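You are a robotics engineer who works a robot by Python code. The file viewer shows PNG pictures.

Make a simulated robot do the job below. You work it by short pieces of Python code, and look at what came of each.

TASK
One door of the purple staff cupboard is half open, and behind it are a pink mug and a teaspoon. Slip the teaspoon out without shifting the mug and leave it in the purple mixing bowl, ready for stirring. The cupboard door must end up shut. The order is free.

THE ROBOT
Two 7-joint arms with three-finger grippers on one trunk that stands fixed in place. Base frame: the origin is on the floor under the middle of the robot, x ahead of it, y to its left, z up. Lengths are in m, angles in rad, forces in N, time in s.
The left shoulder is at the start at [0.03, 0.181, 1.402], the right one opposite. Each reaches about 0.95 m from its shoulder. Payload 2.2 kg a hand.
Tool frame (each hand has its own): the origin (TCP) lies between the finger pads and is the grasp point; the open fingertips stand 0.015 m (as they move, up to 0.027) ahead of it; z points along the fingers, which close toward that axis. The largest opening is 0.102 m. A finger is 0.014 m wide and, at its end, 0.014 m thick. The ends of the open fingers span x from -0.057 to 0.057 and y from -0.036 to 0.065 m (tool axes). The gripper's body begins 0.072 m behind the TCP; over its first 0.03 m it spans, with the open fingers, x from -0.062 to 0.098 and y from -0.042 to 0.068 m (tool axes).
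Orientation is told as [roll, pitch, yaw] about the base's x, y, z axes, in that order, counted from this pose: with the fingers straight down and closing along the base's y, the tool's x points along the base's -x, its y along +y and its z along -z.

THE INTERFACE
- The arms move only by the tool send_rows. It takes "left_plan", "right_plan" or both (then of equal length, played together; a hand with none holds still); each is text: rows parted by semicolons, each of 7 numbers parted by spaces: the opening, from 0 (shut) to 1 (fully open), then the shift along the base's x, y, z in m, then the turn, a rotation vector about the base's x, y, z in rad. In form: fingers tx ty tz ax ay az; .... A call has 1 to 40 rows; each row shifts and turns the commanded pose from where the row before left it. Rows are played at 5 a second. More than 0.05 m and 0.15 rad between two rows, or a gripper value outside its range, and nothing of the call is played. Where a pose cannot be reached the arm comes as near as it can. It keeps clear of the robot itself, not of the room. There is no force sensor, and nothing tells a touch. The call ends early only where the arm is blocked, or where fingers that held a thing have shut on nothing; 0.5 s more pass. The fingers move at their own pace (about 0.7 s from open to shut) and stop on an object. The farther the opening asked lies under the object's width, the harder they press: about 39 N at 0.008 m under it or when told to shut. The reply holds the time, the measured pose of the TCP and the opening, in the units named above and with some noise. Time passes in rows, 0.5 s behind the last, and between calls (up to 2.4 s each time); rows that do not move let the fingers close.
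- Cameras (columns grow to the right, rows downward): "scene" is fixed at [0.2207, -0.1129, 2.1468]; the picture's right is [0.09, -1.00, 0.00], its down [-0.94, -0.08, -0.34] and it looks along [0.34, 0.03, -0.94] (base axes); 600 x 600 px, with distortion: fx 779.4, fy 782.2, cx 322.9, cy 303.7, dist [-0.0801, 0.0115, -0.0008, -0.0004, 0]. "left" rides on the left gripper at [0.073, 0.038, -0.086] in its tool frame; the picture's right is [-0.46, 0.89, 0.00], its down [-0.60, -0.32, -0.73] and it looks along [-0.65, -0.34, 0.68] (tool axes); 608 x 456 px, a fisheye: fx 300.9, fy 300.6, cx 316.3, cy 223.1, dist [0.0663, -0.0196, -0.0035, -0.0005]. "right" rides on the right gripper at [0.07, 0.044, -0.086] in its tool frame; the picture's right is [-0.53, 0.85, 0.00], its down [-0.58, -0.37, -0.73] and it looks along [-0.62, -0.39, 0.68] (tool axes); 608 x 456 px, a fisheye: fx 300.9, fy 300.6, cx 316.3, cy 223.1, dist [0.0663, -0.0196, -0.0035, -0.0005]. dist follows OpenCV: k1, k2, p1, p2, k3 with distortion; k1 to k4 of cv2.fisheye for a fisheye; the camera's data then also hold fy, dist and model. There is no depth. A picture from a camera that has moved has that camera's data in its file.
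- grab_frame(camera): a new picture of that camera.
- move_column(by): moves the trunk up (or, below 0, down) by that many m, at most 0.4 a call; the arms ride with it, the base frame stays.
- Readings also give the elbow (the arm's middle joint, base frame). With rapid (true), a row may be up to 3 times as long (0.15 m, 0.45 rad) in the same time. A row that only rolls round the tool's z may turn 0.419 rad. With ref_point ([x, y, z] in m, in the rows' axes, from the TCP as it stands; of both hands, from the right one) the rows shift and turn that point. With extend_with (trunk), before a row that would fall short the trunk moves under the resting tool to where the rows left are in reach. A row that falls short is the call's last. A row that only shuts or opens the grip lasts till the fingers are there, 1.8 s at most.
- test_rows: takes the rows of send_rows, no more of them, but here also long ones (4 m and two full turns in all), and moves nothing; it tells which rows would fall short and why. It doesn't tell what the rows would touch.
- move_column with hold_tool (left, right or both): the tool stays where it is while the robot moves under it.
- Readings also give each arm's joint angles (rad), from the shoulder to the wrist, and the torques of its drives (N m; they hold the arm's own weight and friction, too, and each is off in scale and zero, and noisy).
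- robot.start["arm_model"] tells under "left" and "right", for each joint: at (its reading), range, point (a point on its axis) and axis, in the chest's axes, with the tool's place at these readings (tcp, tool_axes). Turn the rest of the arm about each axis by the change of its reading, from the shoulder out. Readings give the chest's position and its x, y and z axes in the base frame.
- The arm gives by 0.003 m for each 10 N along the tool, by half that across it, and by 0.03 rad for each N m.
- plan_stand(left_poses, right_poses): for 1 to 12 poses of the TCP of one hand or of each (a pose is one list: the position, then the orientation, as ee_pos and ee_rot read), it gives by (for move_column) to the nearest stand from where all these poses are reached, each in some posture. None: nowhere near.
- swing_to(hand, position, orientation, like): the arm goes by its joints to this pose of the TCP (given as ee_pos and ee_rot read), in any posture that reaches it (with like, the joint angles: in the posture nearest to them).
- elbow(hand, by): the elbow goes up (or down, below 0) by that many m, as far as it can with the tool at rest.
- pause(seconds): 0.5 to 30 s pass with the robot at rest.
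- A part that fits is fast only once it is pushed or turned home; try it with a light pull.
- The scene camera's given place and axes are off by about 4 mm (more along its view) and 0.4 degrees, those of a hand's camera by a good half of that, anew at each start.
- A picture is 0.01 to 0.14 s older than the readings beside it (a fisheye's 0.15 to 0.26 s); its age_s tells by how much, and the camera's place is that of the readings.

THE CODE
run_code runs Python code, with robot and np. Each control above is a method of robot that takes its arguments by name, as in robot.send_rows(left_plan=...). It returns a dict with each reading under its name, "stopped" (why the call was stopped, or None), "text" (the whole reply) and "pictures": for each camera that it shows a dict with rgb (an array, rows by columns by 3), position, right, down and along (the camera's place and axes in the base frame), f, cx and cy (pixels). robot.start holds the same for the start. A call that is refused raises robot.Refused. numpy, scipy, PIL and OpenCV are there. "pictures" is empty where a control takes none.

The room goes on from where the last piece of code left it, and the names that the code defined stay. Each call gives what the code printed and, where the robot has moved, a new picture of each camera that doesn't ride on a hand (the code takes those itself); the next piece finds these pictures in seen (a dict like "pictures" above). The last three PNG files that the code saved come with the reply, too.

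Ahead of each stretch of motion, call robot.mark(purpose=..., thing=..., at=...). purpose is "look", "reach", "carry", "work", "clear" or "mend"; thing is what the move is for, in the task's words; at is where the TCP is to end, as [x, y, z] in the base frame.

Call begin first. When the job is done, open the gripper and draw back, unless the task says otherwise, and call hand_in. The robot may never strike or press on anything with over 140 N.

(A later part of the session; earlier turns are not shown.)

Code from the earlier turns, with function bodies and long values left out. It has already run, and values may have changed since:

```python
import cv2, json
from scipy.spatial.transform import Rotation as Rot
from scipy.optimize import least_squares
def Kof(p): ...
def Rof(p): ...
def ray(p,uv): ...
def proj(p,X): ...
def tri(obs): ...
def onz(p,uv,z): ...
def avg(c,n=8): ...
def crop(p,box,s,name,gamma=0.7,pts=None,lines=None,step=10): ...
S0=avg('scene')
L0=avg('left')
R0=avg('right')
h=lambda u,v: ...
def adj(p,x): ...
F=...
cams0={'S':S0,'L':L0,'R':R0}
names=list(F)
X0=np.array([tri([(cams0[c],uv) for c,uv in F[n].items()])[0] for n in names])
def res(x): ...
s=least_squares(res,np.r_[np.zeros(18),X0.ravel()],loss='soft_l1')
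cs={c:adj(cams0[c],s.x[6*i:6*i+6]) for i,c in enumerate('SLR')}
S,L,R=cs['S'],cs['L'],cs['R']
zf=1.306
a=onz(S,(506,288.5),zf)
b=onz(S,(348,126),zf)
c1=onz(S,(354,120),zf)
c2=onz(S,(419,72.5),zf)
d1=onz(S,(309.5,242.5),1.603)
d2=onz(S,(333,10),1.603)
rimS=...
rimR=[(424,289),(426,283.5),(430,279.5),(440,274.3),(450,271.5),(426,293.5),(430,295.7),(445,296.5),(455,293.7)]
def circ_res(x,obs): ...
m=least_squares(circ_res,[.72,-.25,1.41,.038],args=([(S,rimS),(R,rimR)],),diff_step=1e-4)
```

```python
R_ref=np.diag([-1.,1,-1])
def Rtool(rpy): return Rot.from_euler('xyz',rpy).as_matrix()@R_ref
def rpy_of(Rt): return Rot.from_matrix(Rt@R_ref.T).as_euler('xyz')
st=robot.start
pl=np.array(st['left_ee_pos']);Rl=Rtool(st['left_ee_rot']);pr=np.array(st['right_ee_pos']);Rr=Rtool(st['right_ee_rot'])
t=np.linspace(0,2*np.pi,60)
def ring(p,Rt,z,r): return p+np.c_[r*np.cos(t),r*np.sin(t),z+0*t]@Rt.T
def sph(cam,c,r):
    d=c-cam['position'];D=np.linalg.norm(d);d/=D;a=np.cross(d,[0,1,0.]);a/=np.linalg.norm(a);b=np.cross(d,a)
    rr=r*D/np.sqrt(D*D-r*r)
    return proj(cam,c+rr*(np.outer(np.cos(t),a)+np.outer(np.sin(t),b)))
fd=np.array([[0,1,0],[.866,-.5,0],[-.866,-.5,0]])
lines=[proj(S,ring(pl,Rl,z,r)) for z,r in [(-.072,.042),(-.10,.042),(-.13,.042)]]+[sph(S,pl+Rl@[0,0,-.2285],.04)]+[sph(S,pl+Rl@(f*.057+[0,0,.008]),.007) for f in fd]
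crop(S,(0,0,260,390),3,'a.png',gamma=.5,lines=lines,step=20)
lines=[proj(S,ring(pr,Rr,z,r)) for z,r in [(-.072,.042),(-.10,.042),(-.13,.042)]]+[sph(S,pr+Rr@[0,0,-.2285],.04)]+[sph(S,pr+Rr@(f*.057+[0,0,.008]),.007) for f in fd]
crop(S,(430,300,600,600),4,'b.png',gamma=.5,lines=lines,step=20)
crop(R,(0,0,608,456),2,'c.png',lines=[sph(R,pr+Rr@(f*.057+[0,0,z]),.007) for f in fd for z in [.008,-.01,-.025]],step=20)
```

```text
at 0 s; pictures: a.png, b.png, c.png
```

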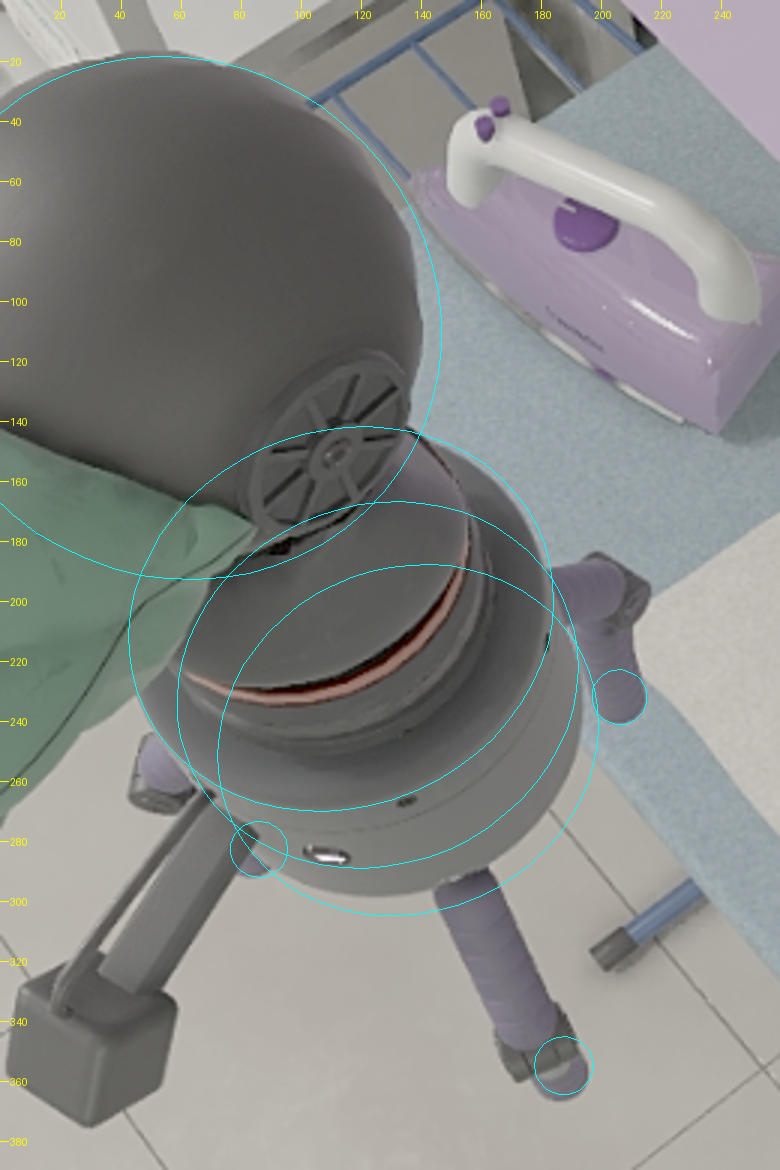

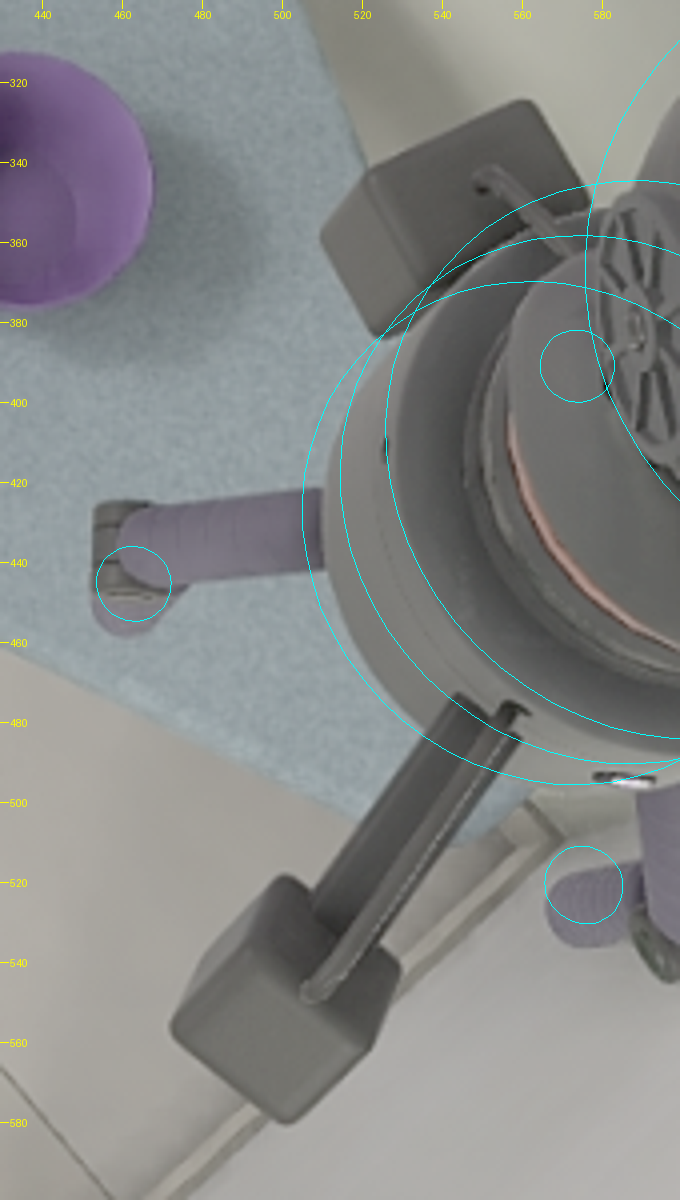

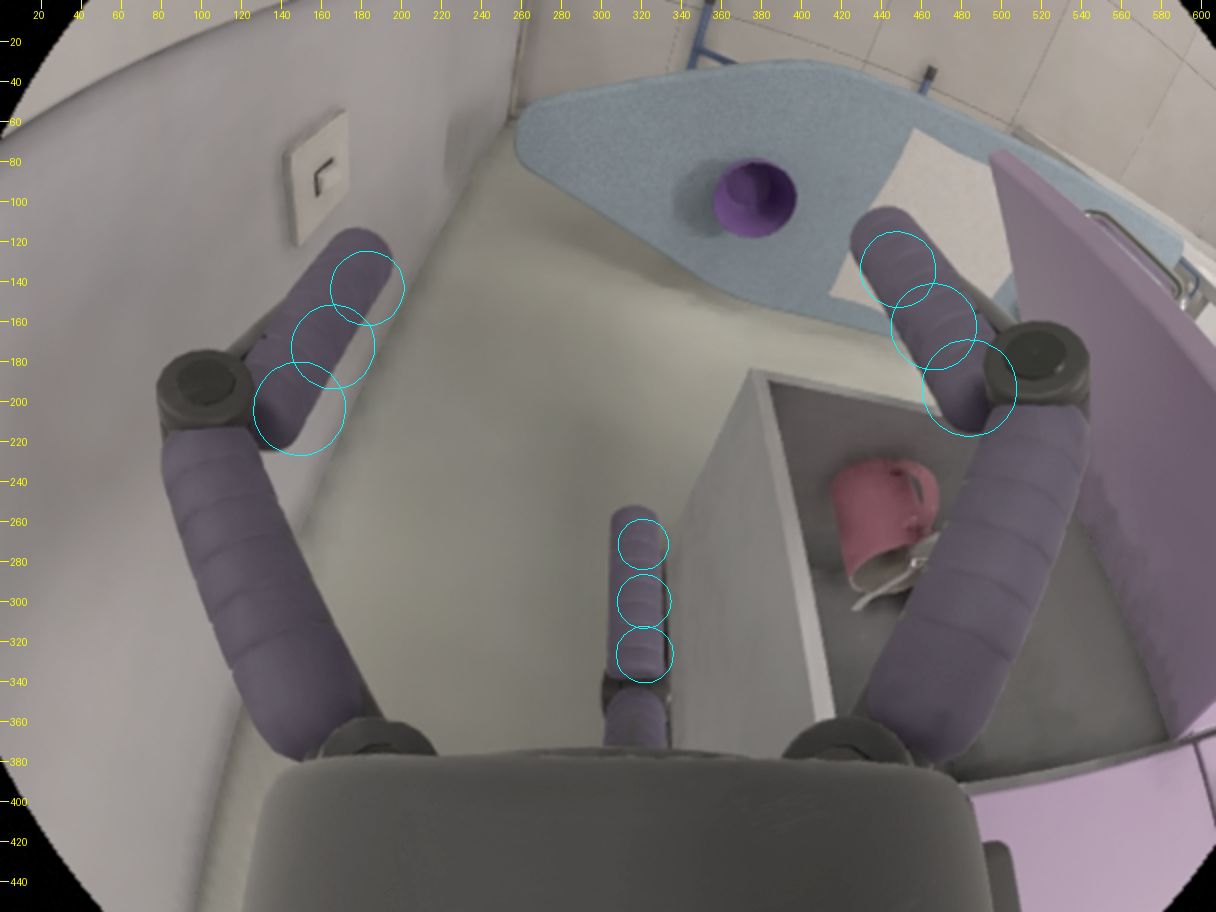

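```python
def tl(X,p,Rt): return Rt.T@(X-p)
for nm,o in {'+y tip':[(S,(461.5,449)),(R,(443.5,121))],'+x tip':[(S,(575,527)),(R,(178,131.5))],'box':[(S,(509,359)),(R,(503,421))]}.items():
    X,e=tri(o); print('R',nm,tl(X,pr,Rr),e)
for nm,o in {'-x tip':[(S,(206,232)),(L,(315,271.5))],'+x tip':[(S,(186.5,357)),(L,(189,131.5))]}.items():
    X,e=tri(o); print('L',nm,tl(X,pl,Rl),e)
for z in [-.09,-.11,-.13,-.15]:
    print(z,[tl(onz(S,uv,pr[2]-z),pr,Rr)[:2] for uv in [(509,359),(521,341),(561,324),(524,383),(536,371),(577,351)]])
# three tips symmetric fit
for cam,p,Rt,uvs in [(R,pr,Rr,[(443.5,121),(178,131.5),(317,265)]),(L,pl,Rl,[(456,143),(189,131.5),(315,271.5)])]:
    f=least_squares(lambda x:(proj(cam,p+(fd*x[0]+[0,0,x[1]])@Rt.T)-uvs).ravel(),[.057,.008]); print(f.x,f.fun)
crop(L,(0,0,608,456),2,'c.png',lines=[sph(L,pl+Rl@(f*.057+[0,0,z]),.007) for f in fd for z in [.008,-.01,-.025]],step=20)
print(tl(R0['position'],pr,Rr),tl(L0['position'],pl,Rl))
```

```text
R +y tip [0.0019 0.0574 0.014 ] [0.0004 0.0004]
R +x tip [ 0.0535 -0.0295  0.0125] [0. 0.]
R box [-0.0435  0.0423 -0.0821] [0.0003 0.0003]
L -x tip [-0.051  -0.0278  0.012 ] [0.0001 0.0001]
L +x tip [ 0.0502 -0.0272  0.0121] [0.0002 0.0002]
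-0.09 [array([-0.041 ,  0.0438]), array([-0.054 ,  0.0359]), array([-0.0682,  0.0089]), array([-0.0256,  0.0338]), array([-0.0343,  0.0259]), array([-0.0502, -0.0015])]
-0.11 [array([-0.0348,  0.0481]), array([-0.0474,  0.0405]), array([-0.061 ,  0.0147]), array([-0.02  ,  0.0385]), array([-0.0284,  0.031 ]), array([-0.0437,  0.0046])]
-0.13 [array([-0.0287,  0.0524]), array([-0.0407,  0.0452]), array([-0.0537,  0.0204]), array([-0.0145,  0.0432]), array([-0.0225,  0.036 ]), array([-0.0372,  0.0108])]
-0.15 [array([-0.0225,  0.0567]), array([-0.034 ,  0.0498]), array([-0.0465,  0.0261]), array([-0.009 ,  0.0479]), array([-0.0167,  0.041 ]), array([-0.0307,  0.0169])]
[0.0598 0.0153] [ 5.3225  0.7042  4.6499 -0.1184  4.1427 -1.0847]
[0.0589 0.0125] [-4.6346 -1.2775 -4.6297  1.2072 -2.4244  0.0253]
[ 0.0708  0.0437 -0.085 ] [ 0.0747  0.0398 -0.0846]
at 0 s; pictures: c.png
```

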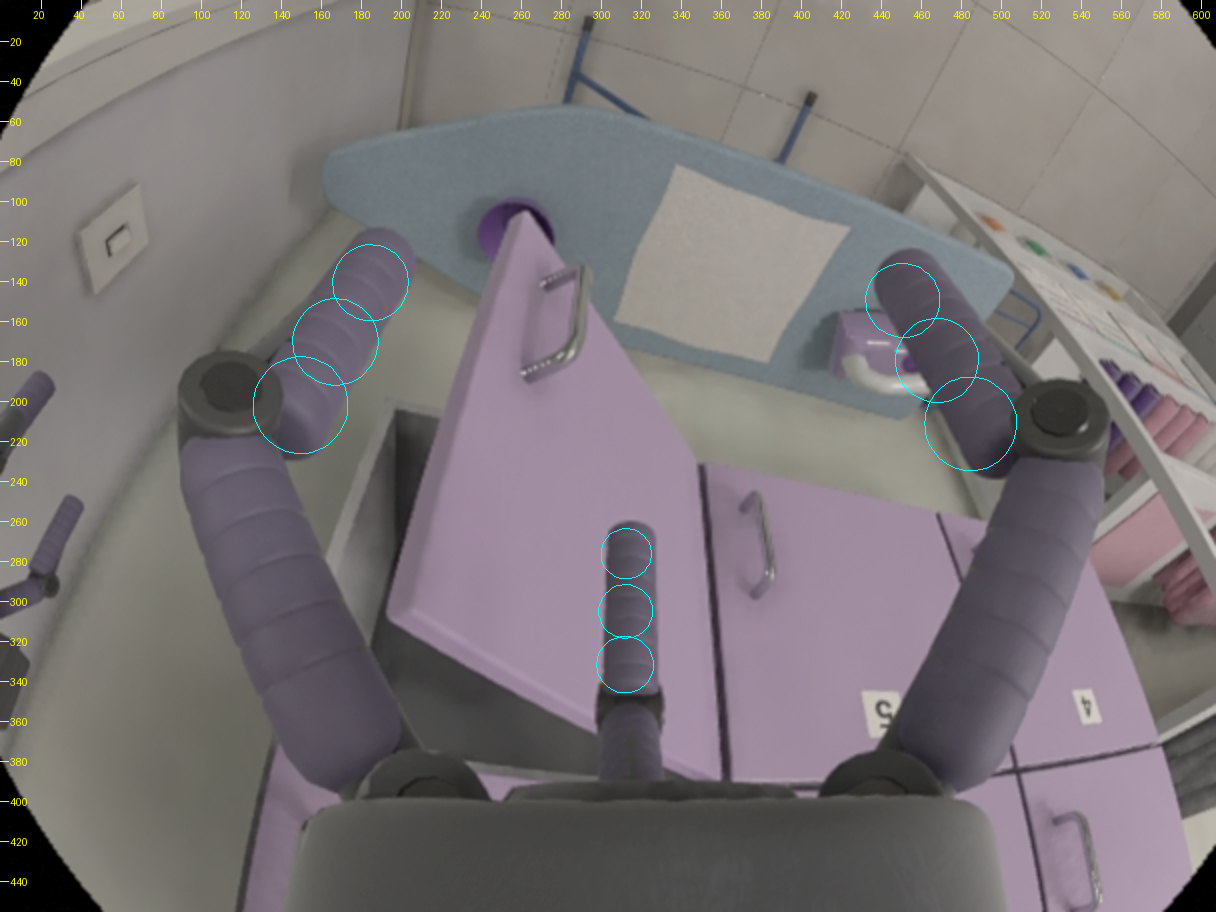

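```python
O=np.array([0.5607,-0.291,0]); n_=np.array([1,-1,0])/2**.5; u_=np.array([1,1,0])/2**.5; ez=np.array([0,0,1.])
def cup(X): X=np.array(X)-O; return np.stack([X@n_,X@u_,X@ez],-1)
def uncup(c): c=np.array(c); return O+c@np.array([n_,u_,ez])
def ond(p,uv,d):
    o,r=ray(p,uv); return o+r*(d-(o-O)@n_)/(r@n_)
for d in [0,-.016,-.018,-.02]:
    print('d',d)
    print(' S upper door edge',[cup(ond(S,uv,d))[1:] for uv in [(412.5,10),(478,70),(544,131),(578,161)]])
    print(' R upper door edge',[cup(ond(R,uv,d))[1:] for uv in [(486,397.5),(520,392.5),(560,382),(596,371)]])
    print(' R ceiling edge',[cup(ond(R,uv,d))[1:] for uv in [(486,390.5),(520,385.5),(560,376.5)]])
    print(' L hinge gap',[cup(ond(L,uv,d))[1:] for uv in [(348,231),(352,231),(356,319),(359.5,319),(363,390)]])
    print(' S upper handle',cup(ond(S,h(1125,192),d)),cup(ond(S,h(1078,225),d-.033)))
print('nh',cup([0.7856,-0.0454,1.4459]),cup([0.787,-0.0455,1.3522]))
print('neighbour bottom edge',[cup(onz(S,uv,1.302)) for uv in [(270,65),(321,117)]],[cup(onz(L,uv,1.302)) for uv in [(352,231),(429,246)]])
print('switch',tri([(L,h(120,240)),(R,h(327,179))]),tri([(L,h(140,184)),(R,h(345,110))]))
print('wall floor line',[onz(S,uv,0) for uv in [h(920,1199),h(1125,1005)]],[onz(R,uv,0) for uv in [h(530,5),h(517,105)]])
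print('board',[onz(S,uv,.864)[:2] for uv in [h(390,490),h(640,790),h(800,895),h(1040,1010),h(1000,580)]],[onz(R,uv,.864)[:2] for uv in [h(525,110),h(520,160)]])
print('door handle', [cup(x) for x in [onz(S,(285,277),1.446),onz(S,(289,307),1.352)]],onz(S,(285,277),1.446),onz(S,(289,307),1.352))
```

```text
d 0
 S upper door edge [array([0.2045, 1.5893]), array([0.1205, 1.5891]), array([0.041 , 1.5893]), array([0.0025, 1.5911])]
 R upper door edge [array([0.0788, 1.6096]), array([0.1331, 1.6109]), array([0.2166, 1.6094]), array([0.3211, 1.6088])]
 R ceiling edge [array([0.0809, 1.6019]), array([0.1361, 1.6026]), array([0.2202, 1.6021])]
 L hinge gap [array([0.2964, 1.2929]), array([0.3053, 1.2906]), array([0.2971, 1.4842]), array([0.3033, 1.4835]), array([0.3001, 1.5997])]
 S upper handle [-0.      0.0397  1.641 ] [-0.033   0.0373  1.6525]
d -0.016
 S upper door edge [array([0.1907, 1.6135]), array([0.1103, 1.6134]), array([0.0342, 1.6135]), array([-0.0026,  1.6153])]
 R upper door edge [array([0.0642, 1.6121]), array([0.1152, 1.6133]), array([0.1936, 1.6119]), array([0.2918, 1.6114])]
 R ceiling edge [array([0.0662, 1.6048]), array([0.118 , 1.6055]), array([0.197, 1.605])]
 L hinge gap [array([0.2888, 1.3086]), array([0.2974, 1.3063]), array([0.2894, 1.4924]), array([0.2955, 1.4917]), array([0.2924, 1.6034])]
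 S upper handle [-0.016  0.033  1.663] [-0.049   0.03    1.6761]
d -0.018
 S upper door edge [array([0.1889, 1.6166]), array([0.109 , 1.6164]), array([0.0334, 1.6166]), array([-0.0033,  1.6183])]
 R upper door edge [array([0.0623, 1.6124]), array([0.113 , 1.6136]), array([0.1907, 1.6123]), array([0.2881, 1.6117])]
 R ceiling edge [array([0.0643, 1.6052]), array([0.1157, 1.6058]), array([0.1941, 1.6054])]
 L hinge gap [array([0.2878, 1.3106]), array([0.2964, 1.3083]), array([0.2885, 1.4934]), array([0.2945, 1.4928]), array([0.2914, 1.6039])]
 S upper handle [-0.018   0.0321  1.6657] [-0.051   0.0291  1.6791]
d -0.02
 S upper door edge [array([0.1872, 1.6196]), array([0.1078, 1.6195]), array([0.0325, 1.6196]), array([-0.0039,  1.6214])]
 R upper door edge [array([0.0605, 1.6127]), array([0.1107, 1.6139]), array([0.1879, 1.6126]), array([0.2845, 1.612 ])]
 R ceiling edge [array([0.0625, 1.6056]), array([0.1135, 1.6062]), array([0.1912, 1.6058])]
 L hinge gap [array([0.2869, 1.3125]), array([0.2954, 1.3103]), array([0.2875, 1.4945]), array([0.2935, 1.4938]), array([0.2904, 1.6043])]
 S upper handle [-0.02    0.0313  1.6685] [-0.053   0.0282  1.682 ]
nh [-0.0146  0.3327  1.4459] [-0.0136  0.3336  1.3522]
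neighbour bottom edge [array([-0.0145,  0.4221,  1.302 ]), array([-0.0146,  0.3178,  1.302 ])] [array([-0.0116,  0.2995,  1.302 ]), array([-0.016 ,  0.4799,  1.302 ])]
switch (array([ 0.263 , -0.528 ,  1.1849]), array([0.0001, 0.0001])) (array([ 0.2291, -0.5025,  1.127 ]), array([0.001, 0.001]))
wall floor line [array([ 0.2124, -0.4616,  0.    ]), array([ 0.4834, -0.731 ,  0.    ])] [array([ 0.2607, -0.5258,  0.    ]), array([ 0.4579, -0.7143,  0.    ])]
board [array([0.7757, 0.1762]), array([ 0.521 , -0.0738]), array([ 0.4445, -0.2131]), array([ 0.3677, -0.4125]), array([ 0.7367, -0.3741])] [array([ 0.3647, -0.4509]), array([ 0.4163, -0.4987])]
door handle [array([-0.2177,  0.1275,  1.446 ]), array([-0.2161,  0.13  ,  1.352 ])] [ 0.4969 -0.0469  1.446 ] [ 0.4998 -0.0462  1.352 ]
at 0 s; pictures: none, as the robot has not moved
```

```python
def onw(p,uv,w):
    o,r=ray(p,uv); return o+r*(w-(o-O)@u_)/(r@u_)
print(cup([0.263,-0.528,1.18]),cup([0.2291,-0.5025,1.127]),cup([0,0,0]),cup(st['right_elbow']))
for w in [-.385,-.37]:
    print('R trim',[onw(R,h(*uv),w) for uv in [(5,135),(130,57),(285,1)]])
    print('L trim',[onw(L,h(*uv),w) for uv in [(3,172),(150,85),(345,2)]])
    print('L trim2',[onw(L,h(*uv),w) for uv in [(25,97),(250,1),(45,65),(195,1),(95,5)]])
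crop(L,(0,0,220,170),5,'a.png',gamma=1,step=20); crop(R,(0,0,220,170),5,'b.png',gamma=1,step=20)
```

```text
[-0.0429 -0.3781  1.18  ] [-0.0849 -0.384   1.127 ] [-0.6022 -0.1907  0.    ] [-0.3885 -0.4258  1.7431]
R trim [array([ 0.1468, -0.4216,  1.4819]), array([ 0.1445, -0.4193,  1.398 ]), array([ 0.1466, -0.4214,  1.2359])]
L trim [array([ 0.1496, -0.4244,  1.3223]), array([ 0.1527, -0.4274,  1.0899]), array([ 0.1519, -0.4267,  0.513 ])]
L trim2 [array([ 0.112 , -0.3867,  1.2816]), array([ 0.1134, -0.3881,  0.8644]), array([ 0.0982, -0.373 ,  1.2521]), array([ 0.0963, -0.3711,  0.9991]), array([ 0.0718, -0.3465,  1.1786])]
R trim [array([ 0.1544, -0.4079,  1.4933]), array([ 0.1522, -0.4058,  1.4151]), array([ 0.1541, -0.4077,  1.264 ])]
L trim [array([ 0.1555, -0.4091,  1.3337]), array([ 0.1585, -0.4121,  1.1085]), array([ 0.1578, -0.4113,  0.5494])]
L trim2 [array([ 0.1191, -0.3727,  1.2943]), array([ 0.1204, -0.374 ,  0.89  ]), array([ 0.1058, -0.3593,  1.2657]), array([ 0.1039, -0.3575,  1.0205]), array([ 0.0801, -0.3337,  1.1945])]
at 0 s; pictures: a.png, b.png
```

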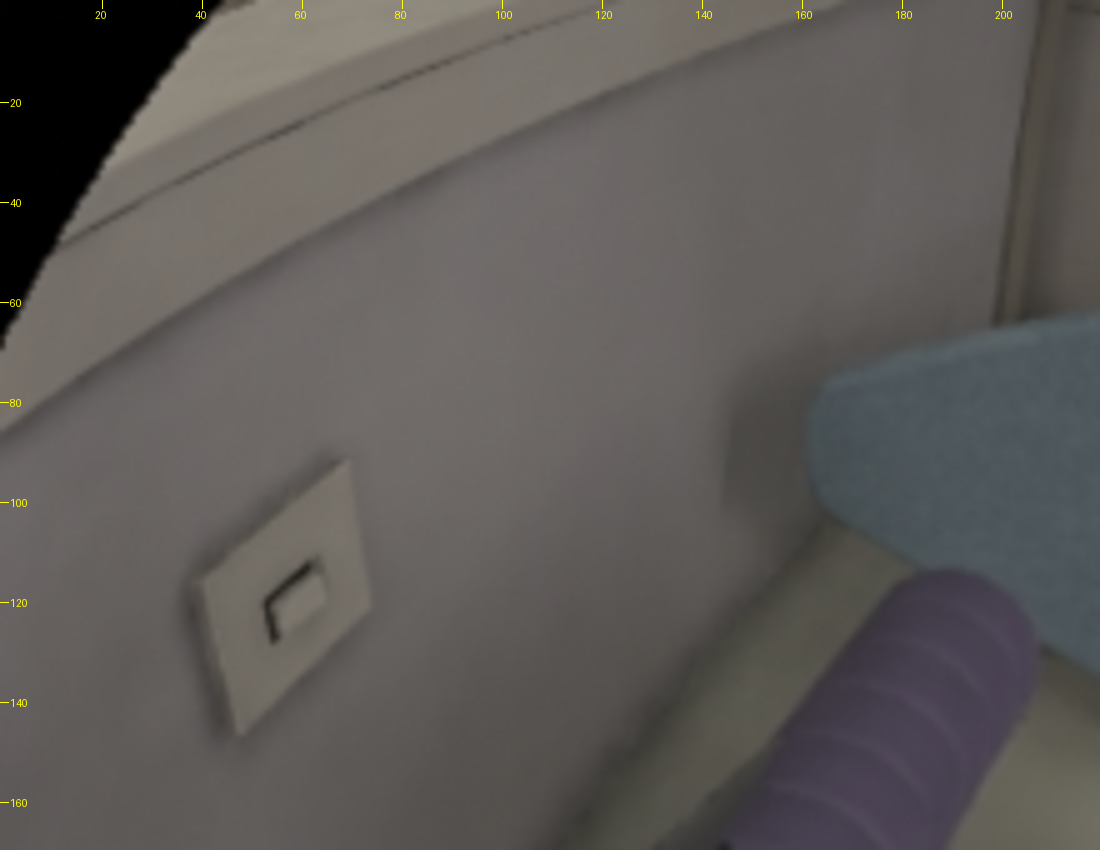

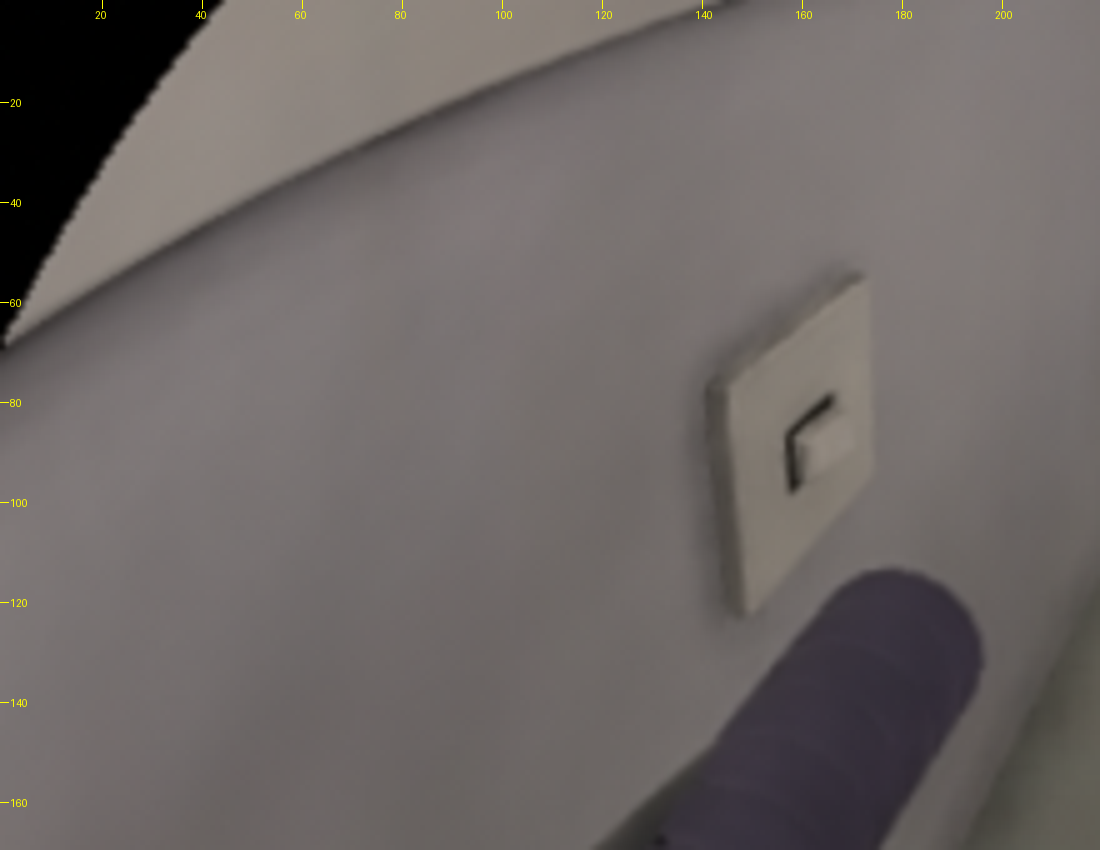

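```python
AM=robot.start['arm_model']
def fk(side,q,chest):
    m=AM[side]; Rm=np.eye(3); tm=np.zeros(3); pts=[]; axs=[]
    for i in range(7):
        p=np.array(m['point'][i]); a=np.array(m['axis'][i]); a=a/np.linalg.norm(a)
        pts.append(Rm@p+tm); axs.append(Rm@a)
        Ri=Rot.from_rotvec(a*(q[i]-m['at'][i])).as_matrix()
        tm=tm+Rm@(p-Ri@p); Rm=Rm@Ri
    return Rm@np.array(m['tcp'])+tm+chest, Rm@np.array(m['tool_axes']).T, np.array(pts)+chest, np.array(axs)
def ik(side,p,Rt,q0,chest,q3=None):
    q=np.array(q0,float)
    if q3 is not None: q[2]=q3
    for it in range(60):
        tp,tR,pts,axs=fk(side,q,chest)
        e=np.r_[p-tp,Rot.from_matrix(Rt@tR.T).as_rotvec()]
        if np.linalg.norm(e)<1e-5: break
        J=np.vstack([np.cross(axs,tp-pts).T,axs.T])
        if q3 is not None: J[:,2]=0
        dq=J.T@np.linalg.solve(J@J.T+1e-5*np.eye(6),e); q+=dq*min(1,.3/np.abs(dq).max())
    return q,np.linalg.norm(e)
chest0=np.array(st['chest position'])+[.003,0,-.001]
print(fk('right',st['right_joint angles'],chest0)[0],pr)
def sdbox(P,lo,hi):
    q=np.maximum(np.array(lo)-P,P-np.array(hi)); return np.linalg.norm(np.maximum(q,0),axis=-1)+np.minimum(q.max(-1),0)
ENV={'rwall':([0,-.014,1.292],[.3,0,1.93]),'lwall':([0,.284,1.292],[.3,.3,1.93]),'shelf':([0,0,1.292],[.3,.9,1.306]),'ceil':([0,0,1.601],[.3,.9,1.93]),
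'updoor':([-.017,-.006,1.611],[0,.9,1.93]),'uphandle':([-.056,.026,1.657],[0,.04,1.765]),'nbdoor':([-.017,.296,1.3],[0,.9,1.61]),'nbhandle':([-.056,.327,1.347],[0,.34,1.452]),
'wall':([-.275,-.6,0],[.4,-.365,2.5]),'board':([-.16,-.27,.83],[.2,1.,.864])}
def envd(P,door=True):
    C=cup(P); D={k:sdbox(C,*v) for k,v in ENV.items()}
    if door: D['door']=sdbox(P,[.462,-.091,1.302],[.76,-.075,1.605])
    return D
def handballs(side,r=.02):
    B=[]
    for z in [-.095,-.11,-.125]: B.append([0,0,z,.042])
    for a in np.arange(0,6.28,.52): B.append([.03*np.cos(a),.03*np.sin(a),-.084,.012])
    for z in [-.15,-.175,-.2]: B.append([0,0,z,.037])
    B.append([0,0,-.2285,.042])
    B.append([.076,.047,-.094,.022] if side=='right' else [.079,.042,-.094,.022]); B.append([.05,.03,-.1,.012])
    if side=='right':
        for xy in [(-.04,.032),(-.054,.008)]:
            for z in [-.088,-.11]: B.append([*xy,z,.016])
    for f in fd:
        for z in [.019,.005,-.01]: B.append([*(f[:2]*r),z,.007])
        B.append([*(f[:2]*(r+.006)),-.022,.009]); B.append([*(f[:2]*(r+.03)/2),-.045,.01])
    return np.array(B)
def clear(side,p,Rt,q,chest,r=.02,door=True):
    B=handballs(side,r); P=p+B[:,:3]@Rt.T; rad=B[:,3]
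    pts=fk(side,q,chest)[2]
    for i,j,r0,r1 in [(1,2,.06,.06),(2,3,.06,.055),(3,4,.055,.05),(4,5,.05,.04)]:
        s=np.linspace(0,1,8); P=np.vstack([P,pts[i]+np.outer(s,pts[j]-pts[i])]); rad=np.r_[rad,r0+s*(r1-r0)]
    return {k:round(float((v-rad).min()),3) for k,v in envd(P,door).items()}
def toolR(head,pitch,roll,a=None):
    hd,pt=np.radians([head,pitch]); z=np.array([np.cos(hd)*np.cos(pt),np.sin(hd)*np.cos(pt),-np.sin(pt)])
    ref=ez if a is None else a
    x=ref-(ref@z)*z; x/=np.linalg.norm(x); Rm=np.c_[x,np.cross(z,x),z]
    return Rm@Rot.from_euler('z',np.radians(roll)).as_matrix()
a_sp=np.array([np.cos(np.radians(-47)),np.sin(np.radians(-47)),0])
G=np.array([.728,-.256,1.413])
for head,pitch in [(-47,45),(-42,45),(-38,45),(-42,48),(-38,48),(-38,50),(-33,48)]:
  for roll in [-60,-90]:
    Rt=toolR(head,pitch,roll,a_sp); p=G-Rt[:,2]*(.006 if roll==-60 else .017)
    q,e=ik('right',p,Rt,st['right_joint angles'],chest0)
    print(head,pitch,roll,q.round(2),fk('right',q,chest0)[2][[3,5]].round(3).tolist(),{k:v for k,v in clear('right',p,Rt,q,chest0).items() if v<.07})
```

```text
[ 0.3269 -0.2631  1.5661] [ 0.3282 -0.2632  1.5653]
-47 45 -60 [-0.18  0.4   0.65  0.87 -1.17  1.06  3.53] [[0.282, -0.219, 1.635], [0.615, -0.135, 1.579]] {'ceil': 0.03, 'updoor': 0.022, 'uphandle': 0.04, 'wall': 0.066, 'door': 0.002}
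-47 45 -90 [-0.19  0.41  0.57  0.95 -1.17  1.07  3.03] [[0.279, -0.22, 1.646], [0.61, -0.129, 1.587]] {'lwall': 0.041, 'ceil': 0.03, 'updoor': 0.025, 'uphandle': 0.04, 'nbdoor': 0.069, 'wall': 0.067, 'door': -0.004}
-42 45 -60 [-0.17  0.34  0.69  0.89 -1.16  0.98  3.59] [[0.272, -0.226, 1.639], [0.605, -0.145, 1.579]] {'ceil': 0.03, 'updoor': 0.022, 'uphandle': 0.037, 'wall': 0.063, 'door': 0.012}
-42 45 -90 [-0.18  0.35  0.61  0.98 -1.17  0.99  3.09] [[0.269, -0.227, 1.651], [0.599, -0.14, 1.587]] {'rwall': 0.068, 'lwall': 0.051, 'ceil': 0.03, 'updoor': 0.025, 'uphandle': 0.037, 'wall': 0.064, 'door': 0.007}
-38 45 -60 [-0.15  0.3   0.72  0.91 -1.15  0.92  3.63] [[0.265, -0.232, 1.642], [0.597, -0.154, 1.579]] {'rwall': 0.066, 'ceil': 0.029, 'updoor': 0.021, 'uphandle': 0.036, 'wall': 0.061, 'door': 0.021}
-38 45 -90 [-0.17  0.31  0.64  1.   -1.16  0.93  3.13] [[0.261, -0.233, 1.655], [0.591, -0.149, 1.587]] {'rwall': 0.062, 'lwall': 0.06, 'ceil': 0.03, 'updoor': 0.024, 'uphandle': 0.035, 'wall': 0.061, 'door': 0.016}
-42 48 -60 [-0.16  0.38  0.62  0.91 -1.09  1.    3.52] [[0.277, -0.228, 1.643], [0.612, -0.151, 1.587]] {'ceil': 0.019, 'updoor': 0.01, 'uphandle': 0.027, 'wall': 0.064, 'door': 0.018}
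-42 48 -90 [-0.17  0.39  0.55  0.98 -1.1   1.    3.02] [[0.273, -0.229, 1.653], [0.606, -0.146, 1.595]] {'rwall': 0.068, 'lwall': 0.051, 'ceil': 0.02, 'updoor': 0.013, 'uphandle': 0.027, 'wall': 0.065, 'door': 0.013}
-38 48 -60 [-0.15  0.35  0.64  0.93 -1.08  0.94  3.56] [[0.27, -0.234, 1.646], [0.604, -0.159, 1.587]] {'rwall': 0.067, 'ceil': 0.019, 'updoor': 0.009, 'uphandle': 0.025, 'wall': 0.062, 'door': 0.026}
-38 48 -90 [-0.16  0.35  0.57  1.   -1.09  0.95  3.05] [[0.266, -0.235, 1.657], [0.599, -0.155, 1.596]] {'rwall': 0.062, 'lwall': 0.058, 'ceil': 0.02, 'updoor': 0.013, 'uphandle': 0.025, 'wall': 0.063, 'door': 0.022}
-38 50 -60 [-0.14  0.37  0.59  0.94 -1.03  0.95  3.51] [[0.274, -0.235, 1.648], [0.609, -0.163, 1.593]] {'rwall': 0.067, 'ceil': 0.011, 'updoor': 0.001, 'uphandle': 0.018, 'wall': 0.062, 'door': 0.03}
-38 50 -90 [-0.16  0.38  0.53  1.   -1.04  0.96  3.  ] [[0.269, -0.236, 1.657], [0.604, -0.159, 1.601]] {'rwall': 0.063, 'lwall': 0.057, 'ceil': 0.013, 'updoor': 0.005, 'uphandle': 0.018, 'wall': 0.063, 'door': 0.026}
-33 48 -60 [-0.13  0.31  0.66  0.96 -1.06  0.87  3.59] [[0.262, -0.241, 1.651], [0.597, -0.171, 1.587]] {'rwall': 0.06, 'ceil': 0.017, 'updoor': 0.007, 'uphandle': 0.022, 'wall': 0.059, 'door': 0.038}
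-33 48 -90 [-0.14  0.31  0.59  1.03 -1.07  0.87  3.09] [[0.257, -0.242, 1.661], [0.59, -0.166, 1.596]] {'rwall': 0.055, 'lwall': 0.068, 'ceil': 0.018, 'updoor': 0.01, 'uphandle': 0.019, 'wall': 0.059, 'door': 0.034}
at 0 s; pictures: none, as the robot has not moved
```

```python
def curve_tri(pa,La,pb,Lb):
    out=[]; Lb=np.array(Lb,float); ss=np.linspace(0,len(Lb)-1,300); Q=np.c_[np.interp(ss,range(len(Lb)),Lb[:,0]),np.interp(ss,range(len(Lb)),Lb[:,1])]
    for uv in La:
        c=[tri([(pa,uv),(pb,w)]) for w in Q]; k=np.argmin([e.sum() for X,e in c]); out.append(np.r_[c[k][0],c[k][1].sum()])
    return np.array(out)
print(curve_tri(R,[(455,285),(451,287.7),(446,290.7),(440,294.3),(435,297.3),(431,300.3),(426.5,304.3)],S,[(470,130.5),(483.5,121),(497,111.3),(511,101.3),(545,77.5)]))
print(tri([(S,(451.3,144.7)),(R,(469.5,265))]))
print(curve_tri(R,[(455,274.5),(460,270),(465,267.3),(469,265.3)],S,[(451.3,144.7),(455,146.7),(461,147),(470,145),(478,141),(483,135),(485,128)]))
```

```text
[[ 0.7114 -0.2426  1.4167  0.    ]
 [ 0.72   -0.2506  1.4147  0.0001]
 [ 0.7316 -0.2609  1.4111  0.    ]
 [ 0.7462 -0.274   1.4067  0.0001]
 [ 0.7584 -0.2854  1.4032  0.    ]
 [ 0.7683 -0.2952  1.4017  0.    ]
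 [ 0.7793 -0.3069  1.4014  0.0002]]
(array([ 0.6842, -0.2095,  1.4061]), array([0.0009, 0.0009]))
[[ 0.6876 -0.2365  1.4116  0.    ]
 [ 0.6825 -0.2269  1.41    0.0001]
 [ 0.6795 -0.2181  1.4102  0.    ]
 [ 0.6809 -0.2113  1.4085  0.    ]]
at 0 s; pictures: none, as the robot has not moved
```

```python
from scipy.interpolate import CubicSpline, PchipInterpolator
ENV['mug']=([.02,.10,1.3],[.17,.187,1.402])
def make_path(wps,vmax=.035,wmax=.12,ease=True,nmin=3):
    Pw=np.array([w[0] for w in wps]); Rm=Rot.from_matrix(wps[len(wps)//2][1])
    V=np.array([(Rot.from_matrix(w[1])*Rm.inv()).as_rotvec() for w in wps])
    seg=np.hypot(np.linalg.norm(np.diff(Pw,axis=0),axis=1)/vmax,np.linalg.norm(np.diff(V,axis=0),axis=1)/wmax)
    s=np.r_[0,np.cumsum(seg)]; f=PchipInterpolator(s,np.c_[Pw,V])
    N=max(nmin,int(np.ceil(s[-1]))+(2 if ease else 0))
    w=np.ones(N)
    if ease:
        for i,k in enumerate([.35,.7]): w[i]=min(w[i],k); w[-1-i]=min(w[-1-i],k)
    ss=np.r_[0,np.cumsum(w)]/w.sum()*s[-1]
    return [(x[:3],(Rot.from_rotvec(x[3:])*Rm).as_matrix()) for x in f(ss)]
def rows_of(path,g):
    g=np.broadcast_to(g,(len(path)-1,)); out=[]
    for (p0,R0_),(p1,R1_),gi in zip(path[:-1],path[1:],g):
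        out.append(' '.join(f'{v:.5f}' for v in np.r_[gi,p1-p0,Rot.from_matrix(R1_@R0_.T).as_rotvec()]))
    return '; '.join(out)
def check(side,path,q,chest,thr=.05,q3=None,r=.02,door=True,every=1):
    for i,(p,Rt) in enumerate(path):
        q,e=ik(side,p,Rt,q,chest,q3)
        if i%every==0 or i==len(path)-1: print(i,p.round(3),q.round(2),'el',fk(side,q,chest)[2][3].round(2),'ERR' if e>1e-3 else '',{k:v for k,v in clear(side,p,Rt,q,chest,r,door).items() if v<thr})
    return q
a_sp=np.array([.7462-.72,-.274+.2506,1.4067-1.4147]); a_sp/=np.linalg.norm(a_sp)
G=np.array([.728,-.2575,1.412])
Rg=toolR(-37,45,30,a_sp)
up_t=fd[1]  # the finger on top
pinch_t=-0.005*up_t+np.array([0,0,.018])
pg=G-Rg@pinch_t; print(pg,rpy_of(Rg))
CMD={'right':(np.array([.328,-.263,1.5653]),R_ref.copy()),'left':(np.array([.4176,.032,1.610]),R_ref.copy())}
W=[CMD['right'],(np.array([.50,-.195,1.49]),toolR(-10,55,38)),(np.array([.63,-.195,1.452]),toolR(-15,45,30)),(np.array([.692,-.226,1.44]),toolR(-28,44,30)),(pg,Rg)]
path=make_path(W)
q=check('right',path,st['right_joint angles'],chest0)
print(); q=check('right',path,st['right_joint angles'],chest0,q3=.1,every=2)
print(robot.test_rows(right_plan=rows_of(path,.2))['text'])
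```

```text
[ 0.7202 -0.2525  1.4282] [-0.5587  0.5846  1.6482]
0 [ 0.328 -0.263  1.565] [-0.19 -0.33  0.22  1.71 -0.34  1.62  0.19] el [-0.01 -0.32  1.74]  {'wall': -0.002}
1 [ 0.328 -0.261  1.565] [-0.22 -0.34  0.22  1.72 -0.36  1.61  0.15] el [-0.01 -0.32  1.74]  {'wall': -0.0}
2 [ 0.329 -0.257  1.565] [-0.26 -0.35  0.23  1.74 -0.4   1.6   0.07] el [-0.01 -0.32  1.74]  {'wall': 0.003}
3 [ 0.33  -0.251  1.564] [-0.32 -0.36  0.23  1.76 -0.46  1.58 -0.05] el [-0.02 -0.32  1.74]  {'wall': 0.008}
4 [ 0.332 -0.245  1.563] [-0.36 -0.38  0.24  1.79 -0.51  1.55 -0.17] el [-0.02 -0.33  1.74]  {'wall': 0.011}
5 [ 0.336 -0.24   1.561] [-0.4  -0.39  0.25  1.82 -0.55  1.51 -0.28] el [-0.02 -0.33  1.73]  {'wall': 0.015}
6 [ 0.34  -0.235  1.559] [-0.43 -0.41  0.25  1.85 -0.58  1.47 -0.4 ] el [-0.03 -0.33  1.73]  {'wall': 0.017}
7 [ 0.345 -0.23   1.557] [-0.45 -0.42  0.26  1.88 -0.61  1.42 -0.52] el [-0.03 -0.33  1.73]  {'wall': 0.02}
8 [ 0.351 -0.226  1.554] [-0.47 -0.44  0.26  1.9  -0.64  1.37 -0.63] el [-0.03 -0.34  1.73]  {'wall': 0.021}
9 [ 0.358 -0.222  1.551] [-0.47 -0.45  0.27  1.93 -0.66  1.32 -0.74] el [-0.04 -0.34  1.73]  {'wall': 0.023}
10 [ 0.365 -0.218  1.547] [-0.47 -0.45  0.27  1.94 -0.67  1.26 -0.86] el [-0.04 -0.34  1.73]  {'wall': 0.023}
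11 [ 0.374 -0.214  1.543] [-0.46 -0.45  0.28  1.96 -0.68  1.2  -0.97] el [-0.04 -0.34  1.73]  {'wall': 0.024}
12 [ 0.383 -0.211  1.539] [-0.44 -0.45  0.28  1.97 -0.69  1.14 -1.08] el [-0.04 -0.34  1.73]  {'wall': 0.023}
13 [ 0.393 -0.208  1.534] [-0.43 -0.44  0.29  1.98 -0.69  1.09 -1.18] el [-0.03 -0.33  1.73]  {'wall': 0.023}
14 [ 0.403 -0.205  1.53 ] [-0.41 -0.43  0.29  1.98 -0.7   1.03 -1.27] el [-0.03 -0.33  1.73]  {'wall': 0.022}
15 [ 0.414 -0.202  1.525] [-0.39 -0.41  0.3   1.98 -0.7   0.98 -1.36] el [-0.02 -0.33  1.73]  {'wall': 0.021}
16 [ 0.426 -0.2    1.52 ] [-0.37 -0.39  0.3   1.97 -0.7   0.94 -1.44] el [-0.01 -0.32  1.74]  {'wall': 0.02}
17 [ 0.439 -0.199  1.515] [-0.35 -0.36  0.31  1.96 -0.71  0.9  -1.51] el [-0.   -0.32  1.74]  {'wall': 0.019}
18 [ 0.452 -0.197  1.509] [-0.33 -0.33  0.31  1.95 -0.72  0.87 -1.56] el [ 0.01 -0.32  1.74]  {'wall': 0.018}
19 [ 0.465 -0.196  1.504] [-0.32 -0.3   0.32  1.93 -0.74  0.84 -1.6 ] el [ 0.02 -0.31  1.74]  {'wall': 0.017}
20 [ 0.479 -0.195  1.498] [-0.31 -0.26  0.33  1.9  -0.77  0.82 -1.63] el [ 0.03 -0.31  1.74]  {'wall': 0.016}
21 [ 0.494 -0.195  1.492] [-0.3  -0.22  0.33  1.88 -0.8   0.81 -1.64] el [ 0.05 -0.3   1.74]  {'wall': 0.015}
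22 [ 0.512 -0.195  1.486] [-0.29 -0.18  0.35  1.84 -0.85  0.79 -1.62] el [ 0.07 -0.3   1.74]  {'wall': 0.014}
23 [ 0.541 -0.195  1.476] [-0.28 -0.12  0.37  1.79 -0.94  0.75 -1.57] el [ 0.09 -0.29  1.74]  {'rwall': 0.043, 'updoor': 0.042, 'wall': 0.013, 'door': 0.045}
24 [ 0.577 -0.195  1.466] [-0.25 -0.05  0.4   1.73 -1.06  0.69 -1.5 ] el [ 0.12 -0.28  1.74]  {'rwall': 0.021, 'ceil': 0.036, 'updoor': 0.032, 'wall': 0.021, 'door': 0.036}
25 [ 0.612 -0.195  1.456] [-0.23  0.02  0.43  1.65 -1.16  0.66 -1.43] el [ 0.15 -0.27  1.73]  {'rwall': 0.007, 'ceil': 0.031, 'updoor': 0.036, 'wall': 0.034, 'mug': 0.044, 'door': 0.023}
26 [ 0.64  -0.196  1.45 ] [-0.22  0.1   0.43  1.58 -1.19  0.64 -1.42] el [ 0.17 -0.27  1.72]  {'rwall': 0.015, 'ceil': 0.033, 'updoor': 0.043, 'wall': 0.043, 'mug': 0.025, 'door': 0.02}
27 [ 0.665 -0.207  1.446] [-0.2   0.17  0.42  1.49 -1.21  0.69 -1.37] el [ 0.2  -0.26  1.71]  {'rwall': 0.024, 'ceil': 0.037, 'updoor': 0.049, 'mug': 0.016, 'door': 0.019}
28 [ 0.686 -0.221  1.442] [-0.19  0.25  0.41  1.39 -1.22  0.76 -1.3 ] el [ 0.22 -0.25  1.7 ]  {'rwall': 0.029, 'ceil': 0.041, 'updoor': 0.042, 'uphandle': 0.045, 'mug': 0.012, 'door': 0.017}
29 [ 0.7   -0.232  1.437] [-0.18  0.32  0.4   1.32 -1.23  0.82 -1.24] el [ 0.24 -0.25  1.69]  {'rwall': 0.032, 'ceil': 0.039, 'updoor': 0.034, 'uphandle': 0.039, 'mug': 0.008, 'door': 0.015}
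30 [ 0.712 -0.242  1.433] [-0.17  0.37  0.39  1.26 -1.22  0.86 -1.17] el [ 0.25 -0.24  1.68]  {'rwall': 0.032, 'ceil': 0.031, 'updoor': 0.027, 'uphandle': 0.031, 'mug': 0.003, 'door': 0.018}
31 [ 0.718 -0.249  1.43 ] [-0.16  0.4   0.39  1.22 -1.2   0.88 -1.12] el [ 0.26 -0.24  1.68]  {'rwall': 0.03, 'ceil': 0.026, 'updoor': 0.021, 'uphandle': 0.028, 'mug': -0.001, 'door': 0.021}
32 [ 0.72  -0.253  1.428] [-0.16  0.41  0.38  1.2  -1.19  0.89 -1.09] el [ 0.26 -0.24  1.67]  {'rwall': 0.028, 'ceil': 0.024, 'updoor': 0.019, 'uphandle': 0.026, 'mug': -0.003, 'door': 0.022}

0 [ 0.328 -0.263  1.565] [-0.19 -0.27  0.1   1.78 -0.34  1.6   0.2 ] el [-0.01 -0.32  1.75]  {'wall': -0.003}
2 [ 0.329 -0.257  1.565] [-0.26 -0.28  0.1   1.81 -0.4   1.59  0.07] el [-0.02 -0.32  1.74]  {'wall': 0.002}
4 [ 0.332 -0.245  1.563] [-0.36 -0.31  0.1   1.88 -0.51  1.53 -0.16] el [-0.02 -0.33  1.74]  {'wall': 0.01}
6 [ 0.34  -0.235  1.559] [-0.43 -0.33  0.1   1.94 -0.58  1.45 -0.39] el [-0.03 -0.33  1.74]  {'wall': 0.016}
8 [ 0.351 -0.226  1.554] [-0.47 -0.35  0.1   2.   -0.64  1.36 -0.62] el [-0.03 -0.34  1.73]  {'wall': 0.02}
10 [ 0.365 -0.218  1.547] [-0.47 -0.36  0.1   2.04 -0.68  1.24 -0.84] el [-0.04 -0.34  1.73]  {'wall': 0.022}
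12 [ 0.383 -0.211  1.539] [-0.44 -0.35  0.1   2.08 -0.7   1.13 -1.06] el [-0.04 -0.34  1.73]  {'wall': 0.022}
14 [ 0.403 -0.205  1.53 ] [-0.41 -0.33  0.1   2.09 -0.7   1.02 -1.26] el [-0.03 -0.33  1.74]  {'wall': 0.02}
16 [ 0.426 -0.2    1.52 ] [-0.37 -0.28  0.1   2.09 -0.71  0.92 -1.42] el [-0.01 -0.33  1.74]  {'wall': 0.018}
18 [ 0.452 -0.197  1.509] [-0.33 -0.22  0.1   2.07 -0.74  0.85 -1.54] el [ 0.01 -0.32  1.75]  {'wall': 0.016}
20 [ 0.479 -0.195  1.498] [-0.31 -0.14  0.1   2.04 -0.78  0.8  -1.6 ] el [ 0.04 -0.31  1.75]  {'wall': 0.013}
22 [ 0.512 -0.195  1.486] [-0.29 -0.05  0.1   1.99 -0.87  0.77 -1.59] el [ 0.07 -0.3   1.75]  {'wall': 0.011}
24 [ 0.577 -0.195  1.466] [-0.25  0.11  0.1   1.91 -1.1   0.68 -1.44] el [ 0.13 -0.28  1.75]  {'rwall': 0.021, 'ceil': 0.036, 'updoor': 0.032, 'wall': 0.019, 'door': 0.036}
26 [ 0.64  -0.196  1.45 ] [-0.22  0.26  0.1   1.78 -1.24  0.63 -1.35] el [ 0.18 -0.27  1.73]  {'rwall': 0.015, 'ceil': 0.033, 'updoor': 0.043, 'wall': 0.048, 'mug': 0.025, 'door': 0.02}
28 [ 0.686 -0.221  1.442] [-0.19  0.41  0.1   1.59 -1.26  0.75 -1.25] el [ 0.23 -0.26  1.71]  {'rwall': 0.029, 'ceil': 0.041, 'updoor': 0.042, 'uphandle': 0.044, 'mug': 0.012, 'door': 0.017}
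30 [ 0.712 -0.242  1.433] [-0.17  0.51  0.1   1.45 -1.25  0.84 -1.13] el [ 0.26 -0.25  1.69]  {'rwall': 0.032, 'ceil': 0.031, 'updoor': 0.027, 'uphandle': 0.029, 'mug': 0.003, 'door': 0.018}
32 [ 0.72  -0.253  1.428] [-0.16  0.54  0.1   1.39 -1.22  0.88 -1.05] el [ 0.27 -0.24  1.68]  {'rwall': 0.028, 'ceil': 0.024, 'updoor': 0.019, 'uphandle': 0.024, 'mug': -0.003, 'door': 0.022}
every row is in reach
at 0 s; pictures: scene
```

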